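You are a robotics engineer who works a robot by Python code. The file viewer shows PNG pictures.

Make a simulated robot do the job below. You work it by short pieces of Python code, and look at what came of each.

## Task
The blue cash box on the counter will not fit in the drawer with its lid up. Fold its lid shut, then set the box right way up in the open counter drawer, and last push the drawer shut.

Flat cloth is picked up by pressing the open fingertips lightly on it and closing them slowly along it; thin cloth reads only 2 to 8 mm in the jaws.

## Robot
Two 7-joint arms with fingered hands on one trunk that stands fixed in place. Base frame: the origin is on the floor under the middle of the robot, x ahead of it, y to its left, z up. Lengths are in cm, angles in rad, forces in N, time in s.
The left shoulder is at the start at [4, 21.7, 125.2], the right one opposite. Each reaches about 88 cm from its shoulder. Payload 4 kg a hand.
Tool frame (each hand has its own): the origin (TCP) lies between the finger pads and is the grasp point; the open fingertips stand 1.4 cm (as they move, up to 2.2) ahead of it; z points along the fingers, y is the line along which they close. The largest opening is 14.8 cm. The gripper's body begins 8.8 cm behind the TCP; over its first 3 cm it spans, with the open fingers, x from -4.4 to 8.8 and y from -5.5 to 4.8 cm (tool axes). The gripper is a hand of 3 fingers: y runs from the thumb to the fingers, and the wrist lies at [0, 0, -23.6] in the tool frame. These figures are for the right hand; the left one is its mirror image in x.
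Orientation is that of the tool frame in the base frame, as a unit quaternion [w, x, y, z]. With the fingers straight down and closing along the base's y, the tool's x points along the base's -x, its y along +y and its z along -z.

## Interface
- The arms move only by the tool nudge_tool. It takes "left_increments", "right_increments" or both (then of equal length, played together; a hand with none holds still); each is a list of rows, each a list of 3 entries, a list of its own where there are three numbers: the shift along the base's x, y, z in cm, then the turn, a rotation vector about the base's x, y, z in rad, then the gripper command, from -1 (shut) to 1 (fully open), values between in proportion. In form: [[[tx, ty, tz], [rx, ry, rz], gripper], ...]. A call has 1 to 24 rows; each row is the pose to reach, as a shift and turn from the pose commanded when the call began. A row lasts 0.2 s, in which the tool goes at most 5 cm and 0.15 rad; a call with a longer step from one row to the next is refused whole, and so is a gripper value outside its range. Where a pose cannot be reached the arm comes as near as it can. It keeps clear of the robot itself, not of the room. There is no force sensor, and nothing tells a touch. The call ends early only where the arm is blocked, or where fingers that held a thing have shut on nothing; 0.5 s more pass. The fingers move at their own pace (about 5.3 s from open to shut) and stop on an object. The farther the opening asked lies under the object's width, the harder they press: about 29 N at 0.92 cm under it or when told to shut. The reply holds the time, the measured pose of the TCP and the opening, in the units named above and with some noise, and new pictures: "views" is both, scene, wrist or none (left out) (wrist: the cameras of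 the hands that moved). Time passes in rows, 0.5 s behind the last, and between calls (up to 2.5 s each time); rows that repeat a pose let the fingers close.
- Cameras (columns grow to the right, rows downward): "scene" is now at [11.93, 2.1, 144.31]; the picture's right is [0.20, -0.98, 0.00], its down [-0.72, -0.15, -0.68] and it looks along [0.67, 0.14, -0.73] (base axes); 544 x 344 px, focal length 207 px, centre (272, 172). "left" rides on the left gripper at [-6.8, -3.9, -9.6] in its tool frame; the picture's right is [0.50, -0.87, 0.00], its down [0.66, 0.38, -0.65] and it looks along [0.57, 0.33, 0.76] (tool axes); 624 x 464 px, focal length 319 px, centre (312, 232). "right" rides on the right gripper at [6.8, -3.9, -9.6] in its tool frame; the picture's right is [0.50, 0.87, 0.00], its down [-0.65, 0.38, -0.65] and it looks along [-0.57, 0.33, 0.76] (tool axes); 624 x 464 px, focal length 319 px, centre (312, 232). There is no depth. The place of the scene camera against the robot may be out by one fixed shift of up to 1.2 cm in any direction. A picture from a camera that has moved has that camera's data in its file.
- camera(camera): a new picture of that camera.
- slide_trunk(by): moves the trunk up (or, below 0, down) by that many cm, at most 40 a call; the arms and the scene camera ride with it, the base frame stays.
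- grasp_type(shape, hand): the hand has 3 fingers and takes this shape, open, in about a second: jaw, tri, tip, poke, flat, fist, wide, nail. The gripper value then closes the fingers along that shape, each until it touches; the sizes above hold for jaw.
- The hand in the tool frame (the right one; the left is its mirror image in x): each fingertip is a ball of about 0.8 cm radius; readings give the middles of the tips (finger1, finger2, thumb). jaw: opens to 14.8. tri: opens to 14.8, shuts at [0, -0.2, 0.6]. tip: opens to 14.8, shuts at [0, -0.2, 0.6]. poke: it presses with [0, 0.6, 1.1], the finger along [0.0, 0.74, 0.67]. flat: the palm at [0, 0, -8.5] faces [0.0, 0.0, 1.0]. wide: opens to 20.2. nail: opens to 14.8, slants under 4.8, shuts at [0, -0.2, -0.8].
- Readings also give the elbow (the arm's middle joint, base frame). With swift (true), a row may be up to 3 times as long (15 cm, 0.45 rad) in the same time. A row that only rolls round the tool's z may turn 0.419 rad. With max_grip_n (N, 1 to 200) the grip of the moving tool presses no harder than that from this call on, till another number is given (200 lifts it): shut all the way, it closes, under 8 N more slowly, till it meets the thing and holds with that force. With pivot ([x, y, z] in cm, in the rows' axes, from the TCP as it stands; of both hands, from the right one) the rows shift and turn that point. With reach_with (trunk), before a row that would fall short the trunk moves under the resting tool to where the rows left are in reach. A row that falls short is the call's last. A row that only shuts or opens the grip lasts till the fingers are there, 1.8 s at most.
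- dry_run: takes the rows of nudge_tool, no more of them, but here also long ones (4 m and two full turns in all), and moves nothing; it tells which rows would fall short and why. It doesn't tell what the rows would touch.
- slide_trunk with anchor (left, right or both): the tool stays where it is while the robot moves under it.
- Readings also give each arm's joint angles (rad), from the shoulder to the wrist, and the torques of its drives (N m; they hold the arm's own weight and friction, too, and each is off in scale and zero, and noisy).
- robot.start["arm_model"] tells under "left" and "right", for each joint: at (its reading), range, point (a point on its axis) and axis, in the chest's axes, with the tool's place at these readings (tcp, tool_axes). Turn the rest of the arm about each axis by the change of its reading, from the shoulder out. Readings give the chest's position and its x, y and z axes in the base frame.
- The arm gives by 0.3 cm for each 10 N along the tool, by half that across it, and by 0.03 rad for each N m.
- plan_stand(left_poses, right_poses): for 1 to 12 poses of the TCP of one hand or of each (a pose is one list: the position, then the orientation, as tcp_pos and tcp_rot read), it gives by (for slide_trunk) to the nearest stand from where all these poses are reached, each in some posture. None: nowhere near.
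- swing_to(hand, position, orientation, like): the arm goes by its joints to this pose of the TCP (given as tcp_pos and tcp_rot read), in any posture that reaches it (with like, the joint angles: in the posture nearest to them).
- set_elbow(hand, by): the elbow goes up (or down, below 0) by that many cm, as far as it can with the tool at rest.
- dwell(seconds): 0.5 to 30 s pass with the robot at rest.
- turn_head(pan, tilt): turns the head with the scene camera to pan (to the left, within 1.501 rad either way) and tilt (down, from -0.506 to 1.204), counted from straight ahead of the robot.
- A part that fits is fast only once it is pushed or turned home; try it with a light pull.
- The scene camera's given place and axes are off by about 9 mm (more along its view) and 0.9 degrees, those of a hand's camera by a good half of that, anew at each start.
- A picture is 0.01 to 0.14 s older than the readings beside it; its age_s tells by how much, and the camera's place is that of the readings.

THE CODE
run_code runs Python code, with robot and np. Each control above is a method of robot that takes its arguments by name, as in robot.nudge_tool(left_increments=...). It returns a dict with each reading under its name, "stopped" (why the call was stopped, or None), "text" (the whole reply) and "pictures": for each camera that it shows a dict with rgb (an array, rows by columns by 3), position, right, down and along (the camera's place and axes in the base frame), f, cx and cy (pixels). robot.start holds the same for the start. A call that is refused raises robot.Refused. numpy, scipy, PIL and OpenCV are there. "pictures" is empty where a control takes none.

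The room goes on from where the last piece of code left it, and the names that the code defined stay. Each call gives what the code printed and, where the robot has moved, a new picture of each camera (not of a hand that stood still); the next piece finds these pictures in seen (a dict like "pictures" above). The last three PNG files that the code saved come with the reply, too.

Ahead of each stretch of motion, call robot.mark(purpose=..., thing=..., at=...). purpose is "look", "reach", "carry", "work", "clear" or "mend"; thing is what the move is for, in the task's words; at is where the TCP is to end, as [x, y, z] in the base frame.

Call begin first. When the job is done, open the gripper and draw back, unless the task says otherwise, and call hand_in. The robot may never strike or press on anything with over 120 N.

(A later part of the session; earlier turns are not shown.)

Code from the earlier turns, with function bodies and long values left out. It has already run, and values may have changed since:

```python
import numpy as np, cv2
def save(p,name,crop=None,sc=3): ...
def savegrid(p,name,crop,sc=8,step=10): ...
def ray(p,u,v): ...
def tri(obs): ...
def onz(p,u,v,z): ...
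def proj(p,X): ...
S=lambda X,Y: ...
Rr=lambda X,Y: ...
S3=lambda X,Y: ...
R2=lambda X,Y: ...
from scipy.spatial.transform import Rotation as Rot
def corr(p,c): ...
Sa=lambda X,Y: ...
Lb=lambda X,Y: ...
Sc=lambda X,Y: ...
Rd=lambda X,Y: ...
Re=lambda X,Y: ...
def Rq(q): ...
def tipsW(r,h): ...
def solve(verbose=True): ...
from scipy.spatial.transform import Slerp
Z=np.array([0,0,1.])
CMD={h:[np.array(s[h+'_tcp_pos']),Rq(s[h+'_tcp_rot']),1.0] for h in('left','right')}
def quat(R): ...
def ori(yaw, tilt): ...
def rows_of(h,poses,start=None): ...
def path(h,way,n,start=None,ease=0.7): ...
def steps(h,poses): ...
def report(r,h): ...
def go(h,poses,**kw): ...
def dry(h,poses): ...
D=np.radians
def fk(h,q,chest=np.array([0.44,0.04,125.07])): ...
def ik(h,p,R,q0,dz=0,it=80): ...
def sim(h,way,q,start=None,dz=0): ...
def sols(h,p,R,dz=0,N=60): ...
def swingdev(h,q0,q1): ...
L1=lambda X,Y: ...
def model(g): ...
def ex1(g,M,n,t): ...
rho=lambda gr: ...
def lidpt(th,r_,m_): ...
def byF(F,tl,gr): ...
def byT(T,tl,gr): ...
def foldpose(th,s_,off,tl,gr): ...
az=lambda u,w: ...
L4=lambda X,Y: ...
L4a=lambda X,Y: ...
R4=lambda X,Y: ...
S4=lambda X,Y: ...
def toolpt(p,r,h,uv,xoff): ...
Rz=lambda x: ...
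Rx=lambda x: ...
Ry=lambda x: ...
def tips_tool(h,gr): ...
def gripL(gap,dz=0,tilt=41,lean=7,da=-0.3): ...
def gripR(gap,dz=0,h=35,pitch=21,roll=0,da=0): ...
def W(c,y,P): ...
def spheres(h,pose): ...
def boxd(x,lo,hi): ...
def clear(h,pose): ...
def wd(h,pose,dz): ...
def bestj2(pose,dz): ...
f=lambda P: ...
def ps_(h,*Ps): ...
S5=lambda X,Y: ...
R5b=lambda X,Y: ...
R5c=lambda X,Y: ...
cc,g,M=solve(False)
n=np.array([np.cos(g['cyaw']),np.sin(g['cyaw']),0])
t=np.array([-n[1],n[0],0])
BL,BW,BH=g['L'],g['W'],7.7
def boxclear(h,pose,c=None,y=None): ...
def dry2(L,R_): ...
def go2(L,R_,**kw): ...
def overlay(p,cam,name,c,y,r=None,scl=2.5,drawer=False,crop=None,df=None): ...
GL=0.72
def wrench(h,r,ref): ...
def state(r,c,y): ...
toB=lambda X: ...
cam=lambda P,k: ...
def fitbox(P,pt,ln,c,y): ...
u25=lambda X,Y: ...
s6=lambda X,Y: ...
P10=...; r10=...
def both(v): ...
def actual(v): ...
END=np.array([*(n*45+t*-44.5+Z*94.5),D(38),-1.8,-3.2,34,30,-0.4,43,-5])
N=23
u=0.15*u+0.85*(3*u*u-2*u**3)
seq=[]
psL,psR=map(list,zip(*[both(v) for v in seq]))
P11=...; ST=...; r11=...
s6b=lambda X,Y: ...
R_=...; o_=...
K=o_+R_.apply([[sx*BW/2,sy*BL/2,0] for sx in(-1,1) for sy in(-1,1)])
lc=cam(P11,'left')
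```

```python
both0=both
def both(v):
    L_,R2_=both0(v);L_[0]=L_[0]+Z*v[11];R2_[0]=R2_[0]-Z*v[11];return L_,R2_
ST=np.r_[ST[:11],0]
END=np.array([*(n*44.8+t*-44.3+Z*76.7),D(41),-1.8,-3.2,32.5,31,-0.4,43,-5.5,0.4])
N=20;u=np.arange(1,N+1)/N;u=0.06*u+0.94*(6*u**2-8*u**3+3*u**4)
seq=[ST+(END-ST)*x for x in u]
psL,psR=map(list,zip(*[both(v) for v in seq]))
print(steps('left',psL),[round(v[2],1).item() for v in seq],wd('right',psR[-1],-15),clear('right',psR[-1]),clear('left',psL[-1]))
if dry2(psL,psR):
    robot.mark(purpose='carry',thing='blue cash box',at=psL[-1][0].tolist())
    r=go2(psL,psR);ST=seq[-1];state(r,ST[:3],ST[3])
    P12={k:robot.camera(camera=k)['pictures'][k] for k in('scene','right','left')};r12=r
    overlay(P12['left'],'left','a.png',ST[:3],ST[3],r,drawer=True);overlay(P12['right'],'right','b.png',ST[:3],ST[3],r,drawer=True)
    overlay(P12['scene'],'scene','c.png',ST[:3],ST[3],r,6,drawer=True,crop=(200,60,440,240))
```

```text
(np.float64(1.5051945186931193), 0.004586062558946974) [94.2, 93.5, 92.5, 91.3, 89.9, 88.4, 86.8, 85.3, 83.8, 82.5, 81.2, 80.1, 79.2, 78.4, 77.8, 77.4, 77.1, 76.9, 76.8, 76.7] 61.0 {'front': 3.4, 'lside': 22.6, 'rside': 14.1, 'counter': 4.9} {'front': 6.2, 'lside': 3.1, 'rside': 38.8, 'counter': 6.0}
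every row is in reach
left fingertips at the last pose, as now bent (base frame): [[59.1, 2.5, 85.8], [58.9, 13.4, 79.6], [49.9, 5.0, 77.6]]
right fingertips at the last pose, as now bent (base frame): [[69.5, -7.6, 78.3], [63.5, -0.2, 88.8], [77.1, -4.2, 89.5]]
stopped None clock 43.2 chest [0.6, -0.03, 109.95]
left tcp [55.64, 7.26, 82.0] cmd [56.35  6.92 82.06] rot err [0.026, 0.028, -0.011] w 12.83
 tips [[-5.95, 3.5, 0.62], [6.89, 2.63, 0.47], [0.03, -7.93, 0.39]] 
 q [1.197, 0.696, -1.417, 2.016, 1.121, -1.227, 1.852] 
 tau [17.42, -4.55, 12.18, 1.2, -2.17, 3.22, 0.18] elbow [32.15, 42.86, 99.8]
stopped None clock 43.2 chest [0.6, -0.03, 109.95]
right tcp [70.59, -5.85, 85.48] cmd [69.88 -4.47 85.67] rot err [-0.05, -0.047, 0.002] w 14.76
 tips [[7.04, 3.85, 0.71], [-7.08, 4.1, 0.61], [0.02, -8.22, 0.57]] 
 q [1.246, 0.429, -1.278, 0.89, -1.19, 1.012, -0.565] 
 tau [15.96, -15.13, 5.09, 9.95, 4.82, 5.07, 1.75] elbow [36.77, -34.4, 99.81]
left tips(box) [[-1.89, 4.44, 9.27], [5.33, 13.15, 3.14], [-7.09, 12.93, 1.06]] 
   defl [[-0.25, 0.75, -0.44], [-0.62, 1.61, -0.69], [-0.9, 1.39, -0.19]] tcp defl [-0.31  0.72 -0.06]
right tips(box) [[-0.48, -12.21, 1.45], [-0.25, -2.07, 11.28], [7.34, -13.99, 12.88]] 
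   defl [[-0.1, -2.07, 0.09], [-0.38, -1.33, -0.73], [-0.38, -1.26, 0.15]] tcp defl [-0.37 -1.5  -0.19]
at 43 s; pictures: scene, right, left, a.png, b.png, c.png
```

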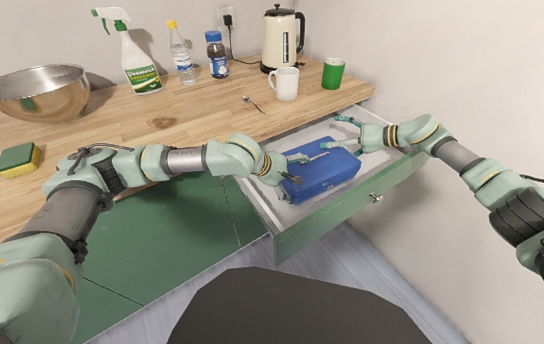

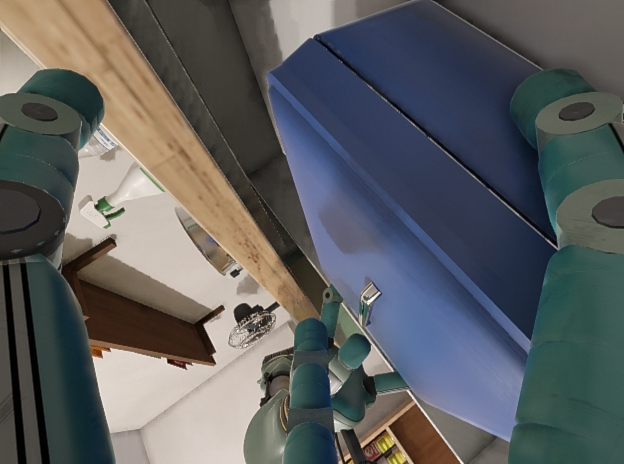

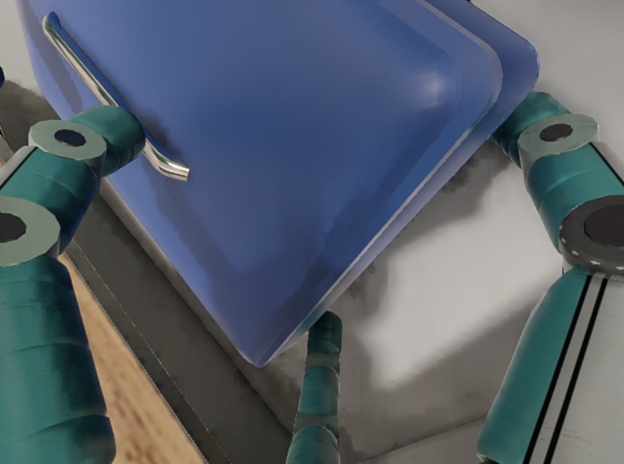

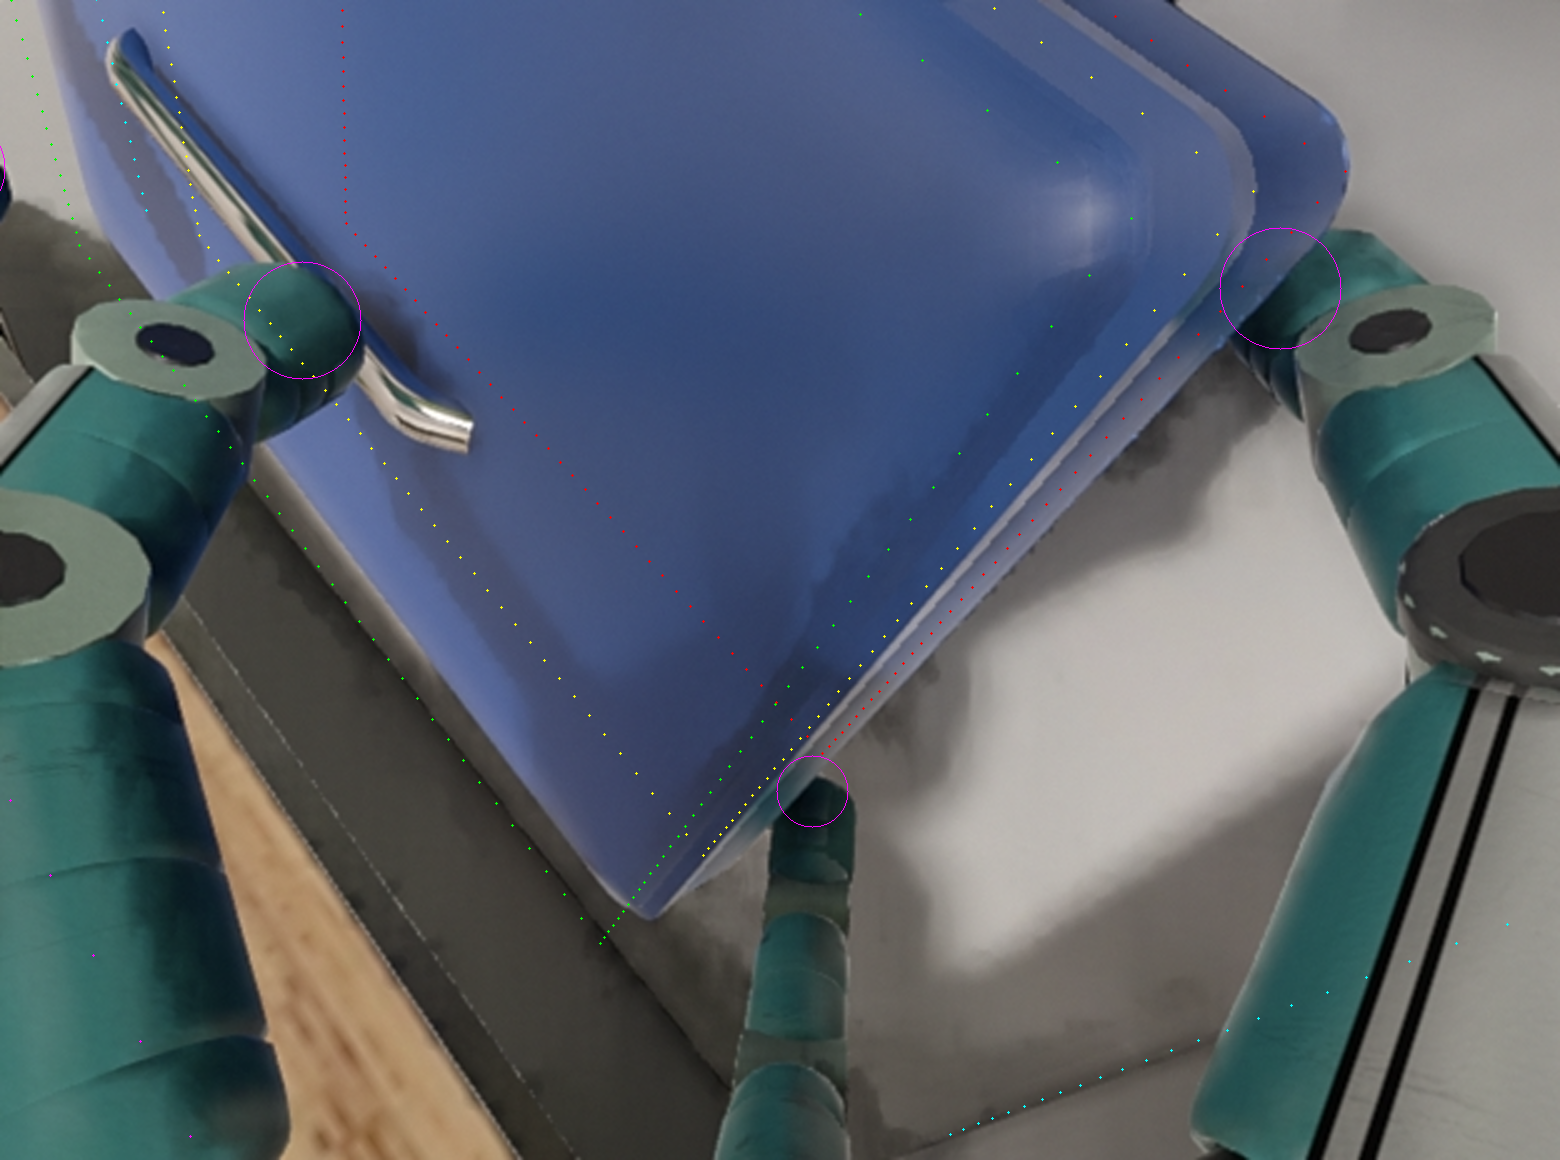

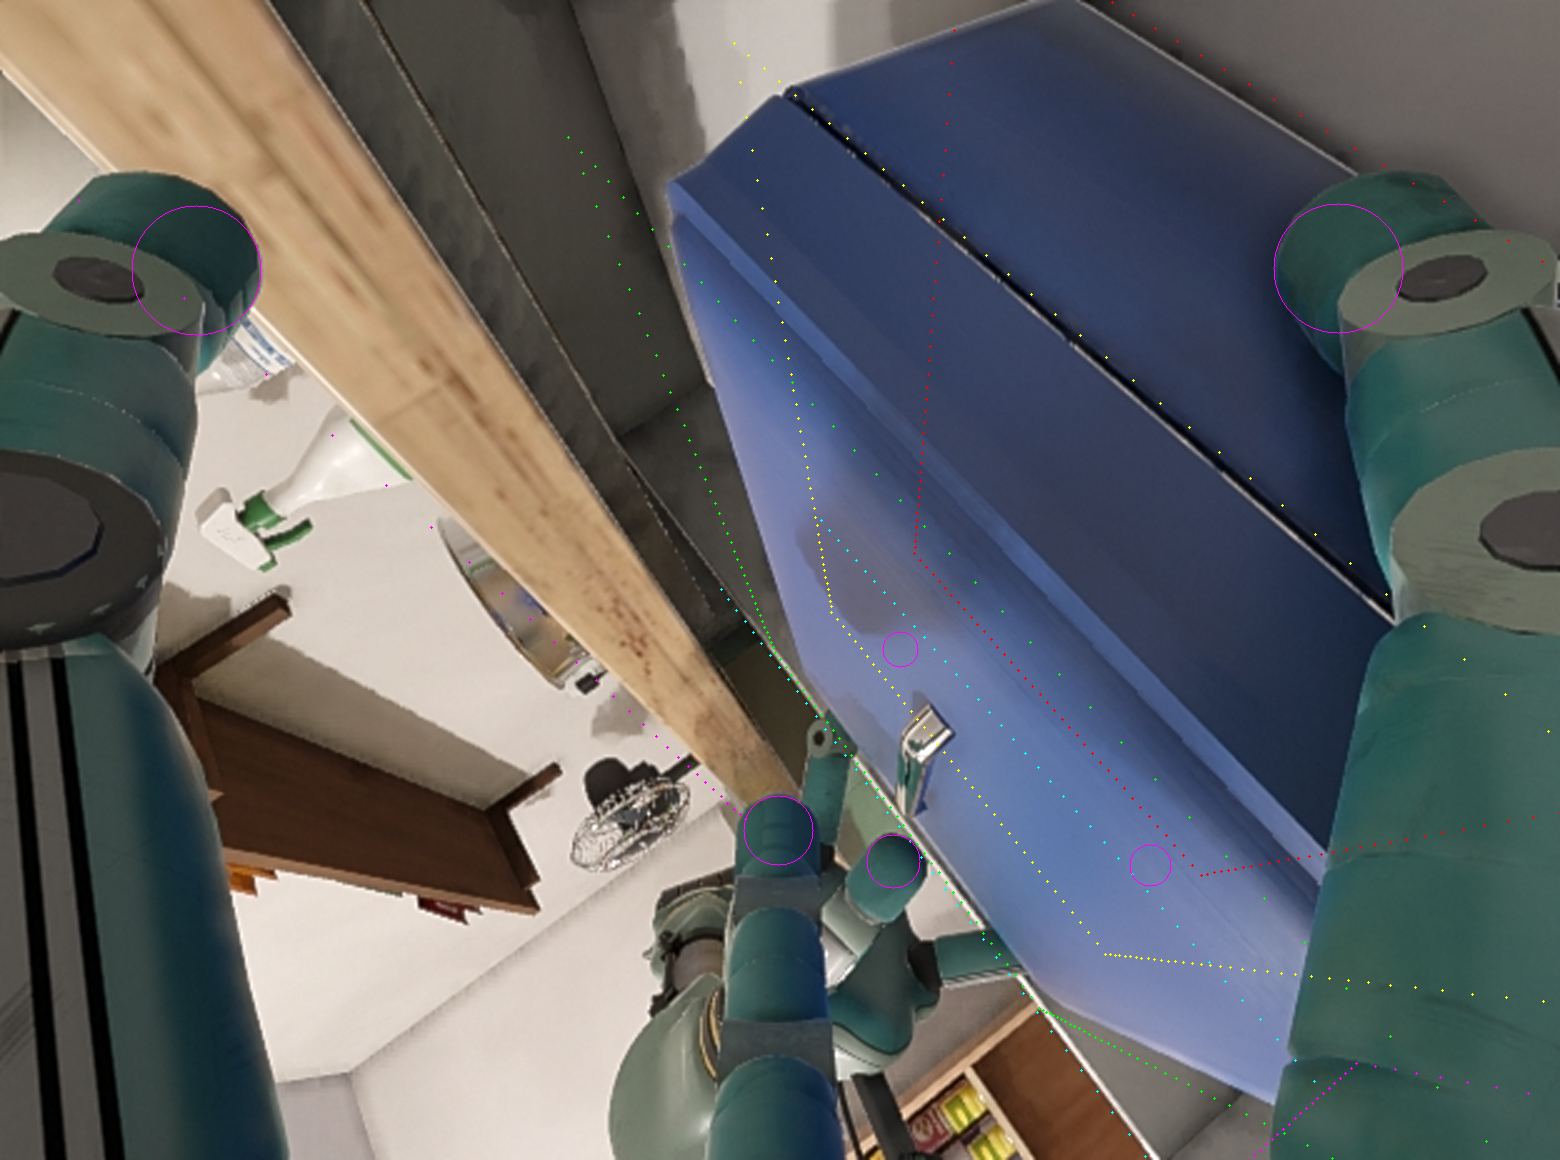

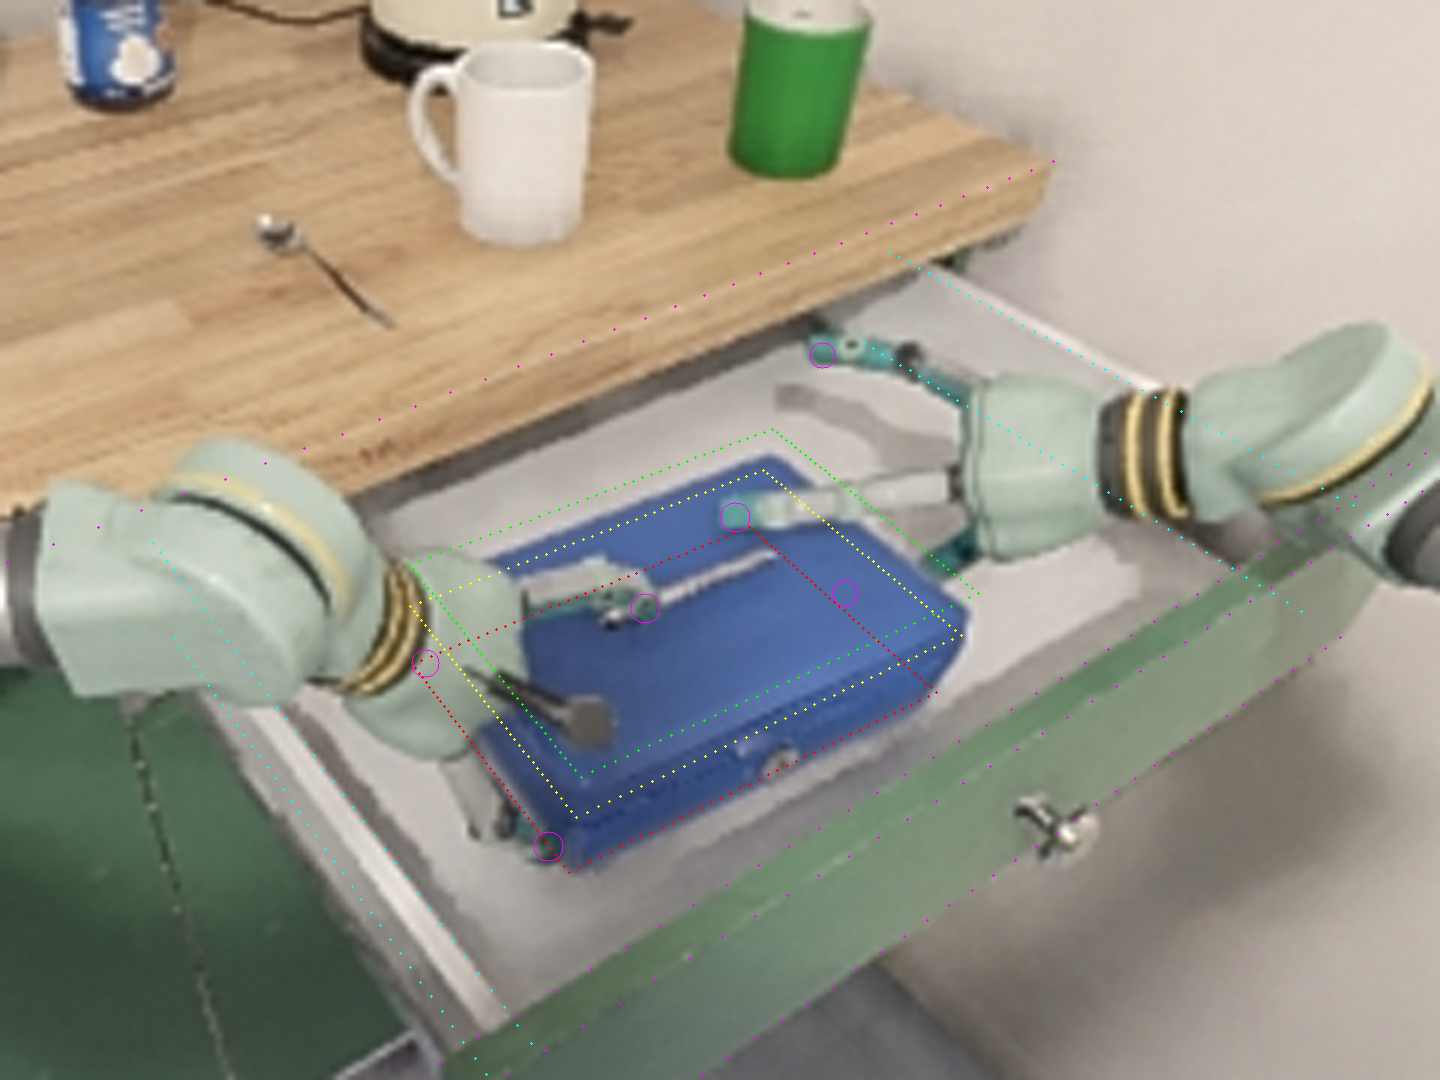

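```python
cB=ST[:3]+Rz(ST[3]).apply([-.8,.6,-.4]);yB=ST[3];bB=Rz(yB).apply([0,1,0])
pL,RL,_=CMD['left'];pR,RR,_=CMD['right']
relL=[[pL+bB*d+Z*e,RL,GL] for d,e in((.4,0),(1.0,0),(1.7,0),(2.3,.05),(2.75,.4))]
relR=[[pR-bB*d+Z*e,RR,1] for d,e in((.5,0),(1.35,0),(2.3,0),(3.1,.05),(3.6,.4))]
Rpush=ori(D(38),D(90-15))*Rz(D(-120));srr=Slerp([0,1],Rot.concatenate([RR,Rpush]))
psL=relL+path('left',[[pL+bB*4+Z*10,RL,GL],[np.array([44,24,106.]),RL,GL]],17,relL[-1],ease=.6)
psR=relR+path('right',[[pR-bB*4-n*1+Z*8,RR,1],[n*36+t*-54+Z*99,srr(.45),0.6],[n*24+t*-48+Z*96,srr(.8),0.15]],17,relR[-1],ease=.6)
print(steps('left',psL),steps('right',psR))
for h,pp in(('left',psL),('right',psR)):print(h,[boxclear(h,p,cB,yB) for p in pp],'\n',[min(clear(h,p).values()) for p in pp])
ok=all(min(clear(h,p).values())>1 and boxclear(h,p,cB,yB)>.3 for h,pp in(('left',psL),('right',psR)) for p in pp[4:])
if dry2(psL,psR) and ok:
    robot.mark(purpose='clear',thing='blue cash box',at=psL[-1][0].tolist())
    r=go2(psL,psR)
```

```text
(np.float64(2.4174923585780816), 0.0) (np.float64(2.880501032273029), 0.0663312468936314)
left [-1.0, -1.0, -0.8, -0.2, 0.2, 0.3, 0.3, 0.5, 0.8, 2.1, 3.9, 5.8, 7.9, 10.1, 12.4, 14.7, 17.0, 19.1, 21.2, 22.9, 24.4, 25.5] 
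 [2.9, 2.6, 2.3, 2.0, 1.7, 2.3, 2.5, 3.3, 4.5, 4.7, 4.7, 4.7, 5.2, 6.0, 7.0, 8.1, 9.1, 10.1, 10.8, 11.5, 11.9, 12.3]
right [-1.4, -1.0, -0.4, 0.4, 0.9, 0.9, 1.0, 1.1, 1.3, 2.2, 3.4, 4.9, 6.3, 7.3, 7.8, 8.5, 9.3, 10.2, 11.0, 11.8, 12.4, 12.9] 
 [3.4, 3.4, 3.3, 3.3, 3.5, 4.3, 5.3, 6.0, 7.1, 8.4, 8.5, 7.6, 6.8, 6.4, 5.7, 5.3, 5.0, 4.7, 4.4, 4.2, 4.3, 4.4]
every row is in reach
left fingertips at the last pose, as now bent (base frame): [[46.9, 19.4, 110.2], [46.8, 30.6, 103.7], [37.7, 22.1, 101.6]]
right fingertips at the last pose, as now bent (base frame): [[49.8, -18.5, 88.3], [47.0, -10.8, 99.7], [57.1, -20.7, 100.0]]
at 43 s; pictures: scene
```

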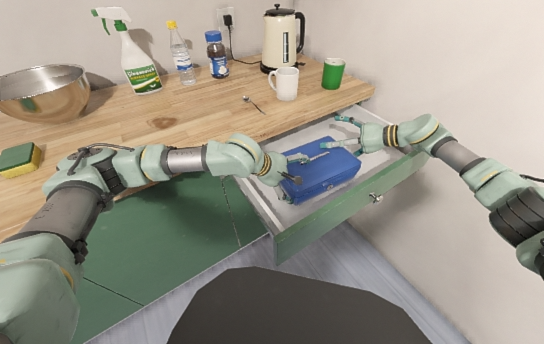

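```python
relL=[[pL+bB*d+Z*e,RL,GL] for d,e in((.4,0),(1.0,0),(1.7,0),(2.45,.1),(3.15,.6))]
psL=relL+path('left',[[pL+bB*7.5+Z*9,RL,GL],[np.array([44,24,106.]),RL,GL]],17,relL[-1],ease=.6)
for h,pp in(('left',psL),):print(h,[boxclear(h,p,cB,yB) for p in pp],'\n',[min(clear(h,p).values()) for p in pp])
ok=all(min(clear(h,p).values())>1 and boxclear(h,p,cB,yB)>.3 for h,pp in(('left',psL),('right',psR)) for p in pp[4:])
if dry2(psL,psR) and ok:
    robot.mark(purpose='clear',thing='blue cash box',at=psL[-1][0].tolist())
    r=go2(psL,psR)
    P13={k:robot.camera(camera=k)['pictures'][k] for k in('scene','right','left')};r13=r
    overlay(P13['scene'],'scene','c.png',cB,yB,r,6,drawer=True,crop=(200,60,440,240))
```

```text
left [-1.0, -1.0, -0.8, -0.1, 0.6, 1.0, 1.5, 2.1, 2.9, 4.0, 5.5, 7.4, 9.5, 11.7, 13.9, 16.1, 18.1, 20.1, 21.8, 23.3, 24.6, 25.5] 
 [2.9, 2.6, 2.3, 1.9, 1.5, 1.6, 1.4, 1.6, 2.3, 2.7, 3.3, 4.2, 4.3, 4.8, 5.8, 6.9, 8.0, 9.1, 10.2, 11.0, 11.8, 12.3]
every row is in reach
left fingertips at the last pose, as now bent (base frame): [[46.9, 19.4, 110.2], [46.8, 30.6, 103.7], [37.7, 22.1, 101.6]]
right fingertips at the last pose, as now bent (base frame): [[49.8, -18.5, 88.3], [47.0, -10.8, 99.7], [57.1, -20.7, 100.0]]
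stopped None clock 48.8 chest [0.36, 0.01, 110.18]
left tcp [43.99, 24.21, 106.01] cmd [ 44.  24. 106.] rot err [-0.004, 0.002, 0.002] w 12.78
 tips [[-6.21, 3.54, 0.64], [6.22, 3.61, 0.61], [0.0, -7.27, 0.64]] 
 q [1.696, 1.29, -1.189, 2.335, 2.014, -1.429, 1.646] 
 tau [7.39, 0.04, 6.78, -1.62, -0.19, 0.6, -0.1] elbow [16.6, 55.98, 112.63]
stopped None clock 48.8 chest [0.36, 0.01, 110.18]
right tcp [50.84, -16.99, 96.11] cmd [ 50.91 -16.98  96.  ] rot err [0.004, -0.001, 0.012] w 8.44
 tips [[4.46, 2.44, 0.55], [-4.45, 2.44, 0.66], [-0.01, -4.97, 0.58]] 
 q [1.051, 1.229, -1.22, 2.272, -2.534, 0.422, 1.59] 
 tau [11.02, 6.69, 7.82, 1.31, -0.02, -0.58, 0.17] elbow [17.38, -55.18, 103.61]
at 49 s; pictures: scene, right, left, c.png
```

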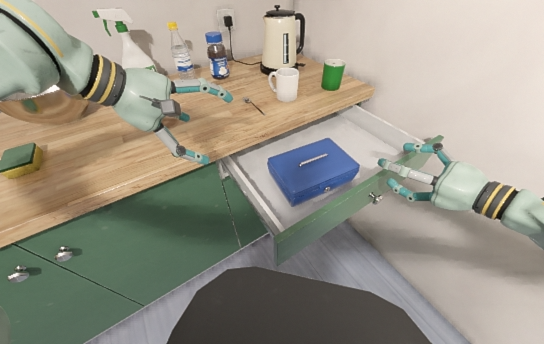

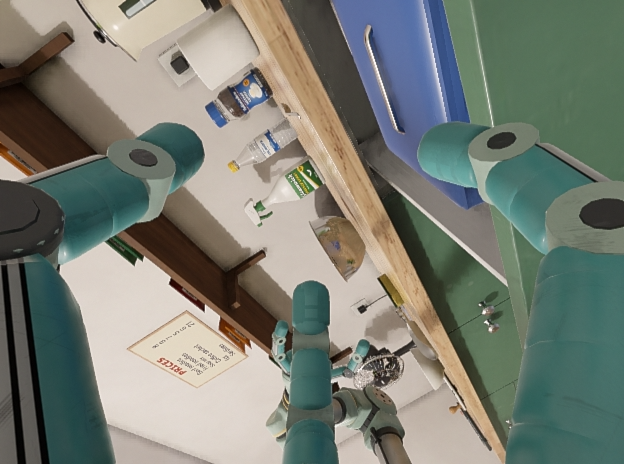

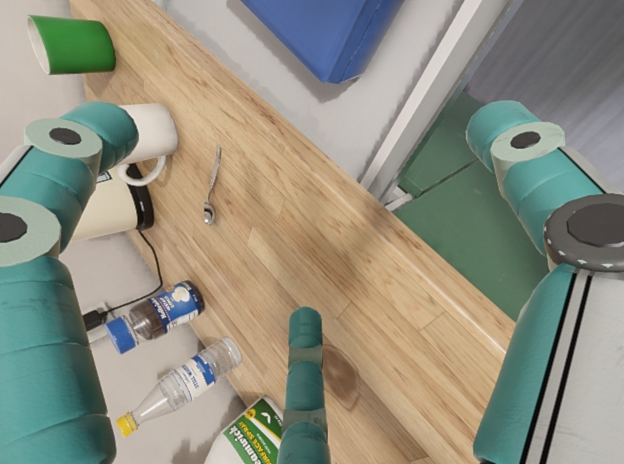

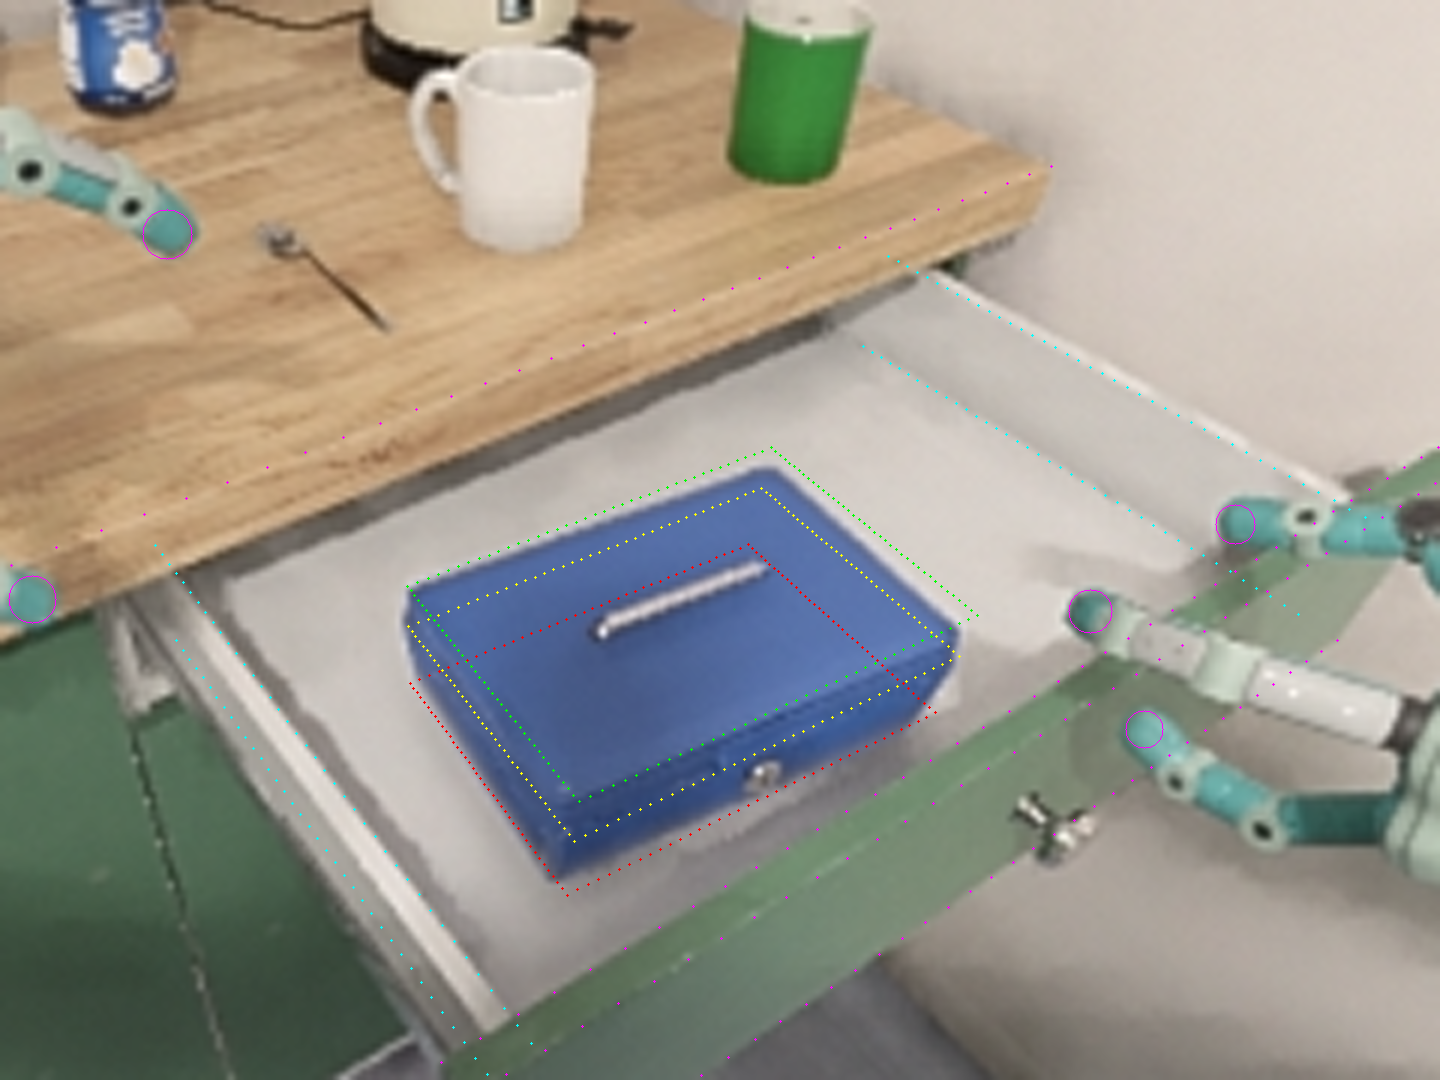

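```python
A_=[];b_=[]
for k,uvs in(('right',[u25(365,0),u25(560,375)]),('left',[u25(185,600),u25(575,1158)])):
    for uv in uvs:
        o,d=ray(cam(P12,k),*uv);N_=np.cross(d,t);N_/=np.linalg.norm(N_);A_.append([N_@n,N_[2]]);b_.append(N_@o)
print('rail n,z',np.linalg.lstsq(np.array(A_),np.array(b_),rcond=None)[0])
print('handle top',tri([(cam(P12,'right'),*u25(908,765)),(cam(P12,'left'),*u25(110,72))]))
PT=lambda nn,zz=78.3,tt=-42.5:n*nn+t*tt+Z*zz
psR=path('right',[[PT(21.8,88,-44.5),Rpush,-0.5],[PT(23),Rpush,-1]],15,ease=.5)
print(steps('right',psR),[min(clear('right',p).values()) for p in psR],min(np.linalg.norm(x-M['knob'])-r_-1.8 for p in psR for x,r_ in spheres('right',p)))
push=[[PT(x),Rpush,-1] for x in(30,40,50,55,60.8)];print(clear('right',push[-1]),wd('right',push[-1],-15))
tx=robot.dry_run(right_increments=rows_of('right',psR+push))['text'];print(tx)
if tx.startswith('every'):
    robot.mark(purpose='reach',thing='counter drawer',at=psR[-1][0].tolist())
    r=go('right',psR)
```

```text
rail n,z [63.5  85.28]
handle top (array([64.77, -3.14, 85.11]), [0.12, 0.12])
(np.float64(1.5125494310736447), 0.02238643638612581) [4.2, 4.0, 3.9, 3.9, 3.9, 4.0, 3.4, 2.7, 2.6, 2.5, 2.4, 2.3, 2.1, 2.0, 1.9] 3.839862132512411
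{'front': 4.4, 'lside': 12.3, 'rside': 29.7, 'counter': 2.9} 60.7
every row is in reach
right fingertips at the last pose, as now bent (base frame): [[72.4, 12.4, 73.4], [71.2, 17.0, 80.7], [76.6, 10.2, 80.7]]
stopped None clock 53.0 chest [0.31, 0.08, 110.04]
right tcp [46.38, -13.87, 78.48] cmd [ 46.31 -13.8   78.3 ] rot err [0.006, 0.003, 0.01] w 0.01
 tips [[0.63, 0.31, 0.69], [-0.75, 0.37, 0.61], [0.04, -0.82, 0.57]] 
 q [-0.037, 0.7, -0.408, 2.189, -2.686, 0.543, 0.948] 
 tau [6.78, 7.82, 5.21, 4.87, 0.08, -0.73, 0.27] elbow [5.68, -44.43, 81.46]
at 53 s; pictures: scene, right
```

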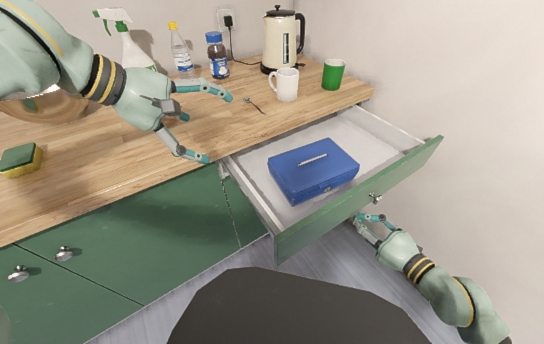

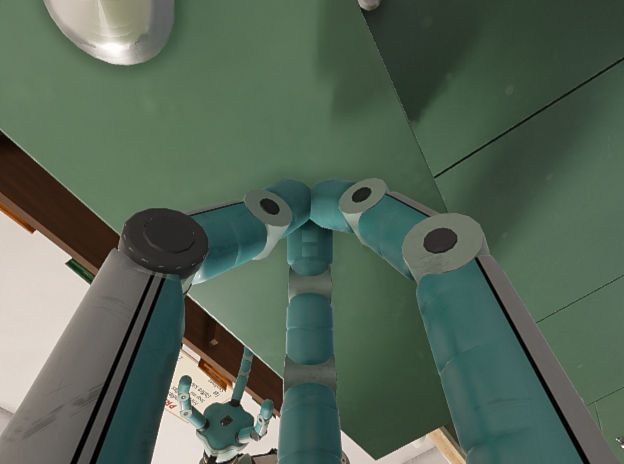

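```python
P14=dict(seen);r14=r
psR=path('right',[[PT(48.5),Rpush,-1]],17,ease=.75);print(steps('right',psR))
robot.mark(purpose='work',thing='counter drawer',at=PT(60.6).tolist())
r=go('right',psR)
print('defl n',(np.array(r['right_tcp_pos'])-CMD['right'][0])@n)
P15={k:robot.camera(camera=k)['pictures'][k] for k in('scene','right','left')};r15=r
dfn=np.array(r['right_tcp_pos'])@n+1.5
overlay(P15['scene'],'scene','c.png',cB+n*(dfn-g['df']),yB,r,6,drawer=True,crop=(200,60,440,240),df=dfn)
overlay(P15['left'],'left','a.png',cB+n*(dfn-g['df']),yB,r,drawer=True,df=dfn)
```

```text
(np.float64(2.060553633217997), 0.0)
stopped None clock 56.9 chest [0.36, 0.11, 110.06]
right tcp [64.32, 4.05, 78.18] cmd [64.35  4.23 78.3 ] rot err [0.001, -0.002, 0.005] w 0.01
 tips [[0.44, 0.36, 0.63], [-0.43, 0.33, 0.56], [0.0, -0.65, 0.41]] 
 q [0.464, 0.108, -0.548, 1.545, -2.806, 0.672, 0.707] 
 tau [13.76, -4.82, 1.95, 5.21, 0.34, -0.55, 0.25] elbow [22.36, -24.33, 79.01]
defl n -0.1475941414610062
at 57 s; pictures: scene, right, c.png, a.png
```

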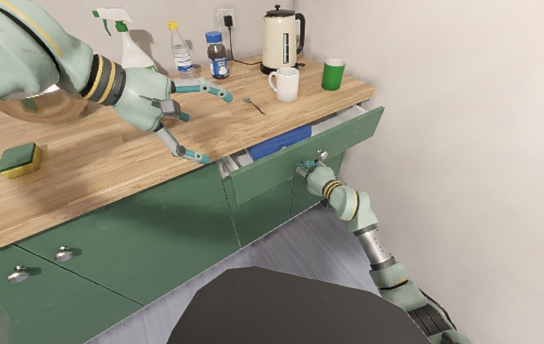

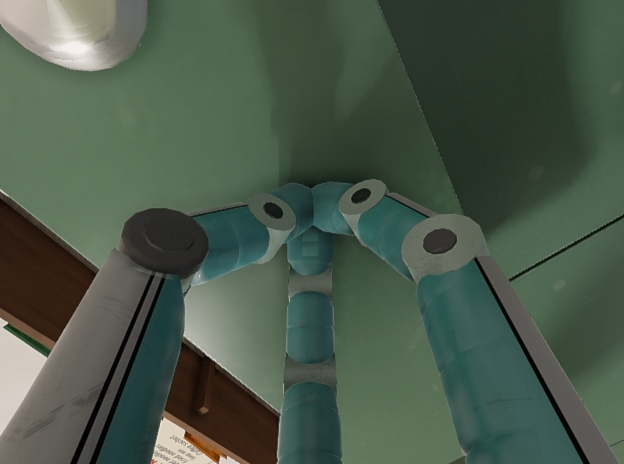

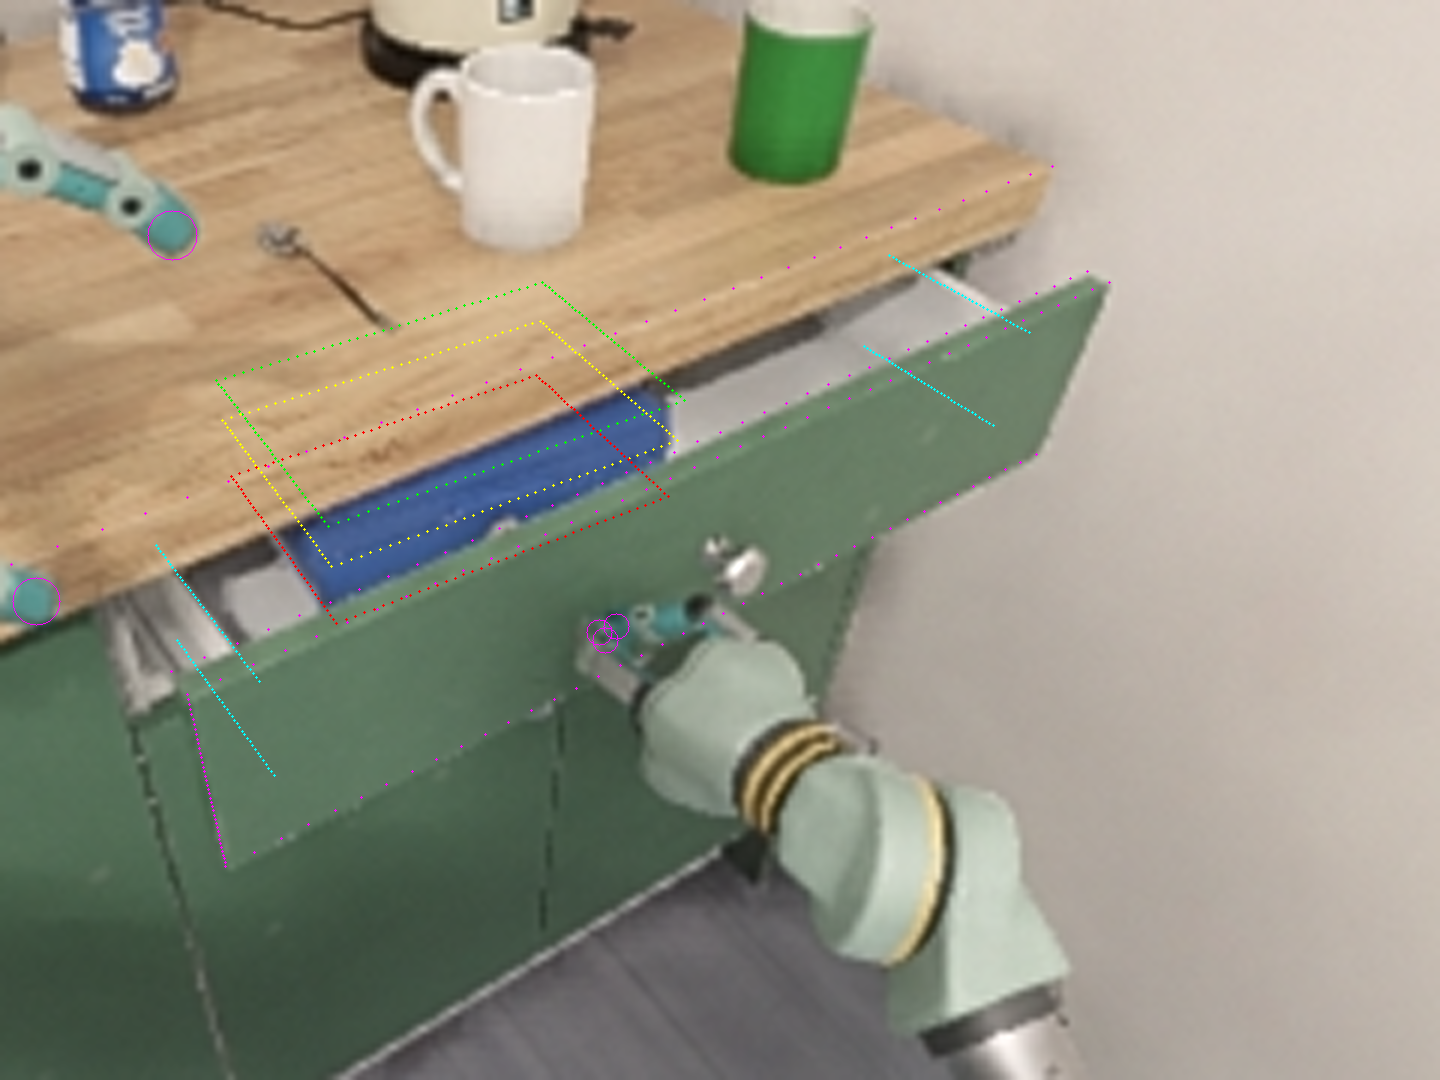

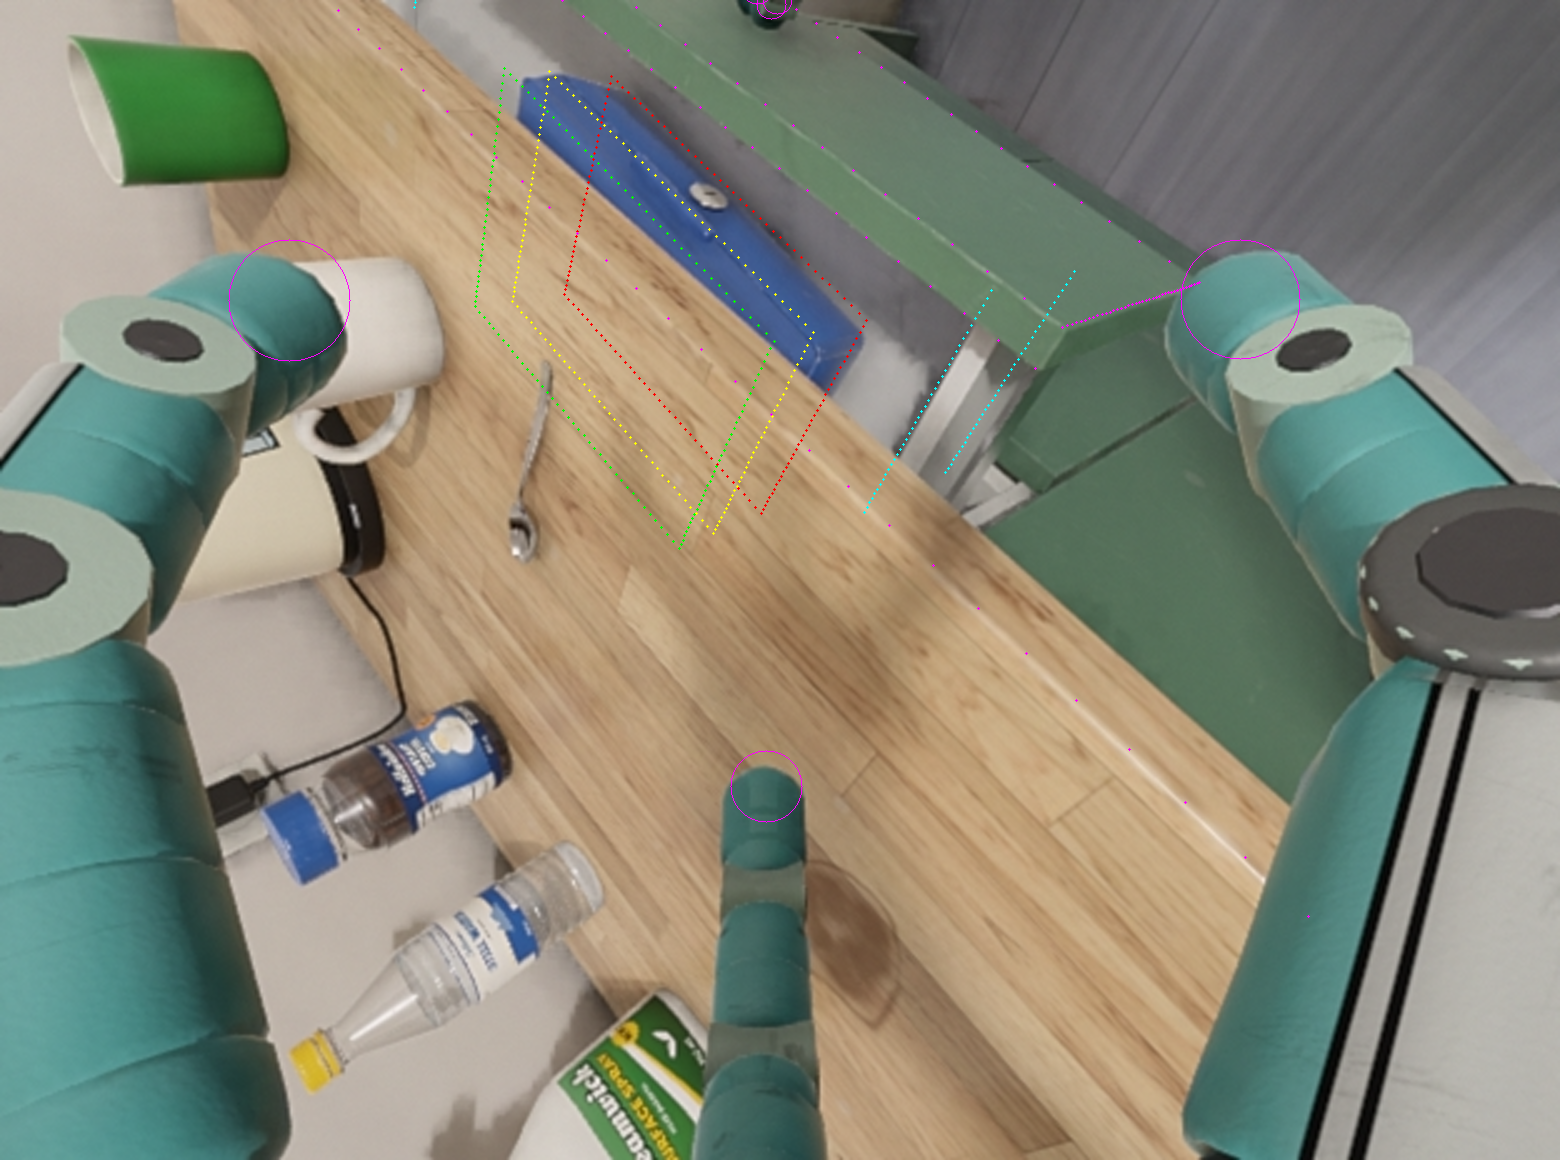

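```python
N=13;u=np.arange(1,N+1)/N;u=0.15*u+0.85*(6*u**2-8*u**3+3*u**4)
psR=[[PT(48.5+(60.8-48.5)*x),Rpush,-1] for x in u]
tx=robot.dry_run(right_increments=rows_of('right',psR))['text'];print(tx)
if tx.startswith('every'):
    robot.mark(purpose='work',thing='counter drawer',at=psR[-1][0].tolist())
    r=go('right',psR)
    print('defl n',(np.array(r['right_tcp_pos'])-CMD['right'][0])@n)
    P16={k:robot.camera(camera=k)['pictures'][k] for k in('scene','right','left')};r16=r
    savegrid(P16['scene'],'c.png',(190,80,400,260),6,20);savegrid(P16['left'],'a.png',(200,0,520,280),4,20)
```

```text
every row is in reach
right fingertips at the last pose, as now bent (base frame): [[73.3, 13.1, 77.7], [73.1, 13.6, 78.6], [73.7, 12.8, 78.6]]
stopped None clock 59.7 chest [0.34, 0.03, 110.17]
right tcp [72.59, 12.52, 78.23] cmd [73.05 12.93 78.3 ] rot err [0.003, 0.003, 0.007] w 0.01
 tips [[0.44, 0.36, 0.63], [-0.43, 0.33, 0.56], [-0.03, -0.48, 0.5]] 
 q [0.754, -0.122, -0.602, 0.939, -2.585, 0.4, 0.602] 
 tau [20.83, -5.52, 3.48, 5.45, 0.16, -1.3, 0.13] elbow [30.65, -15.59, 85.78]
defl n -0.6106517495135259
at 60 s; pictures: scene, right, c.png, a.png
```

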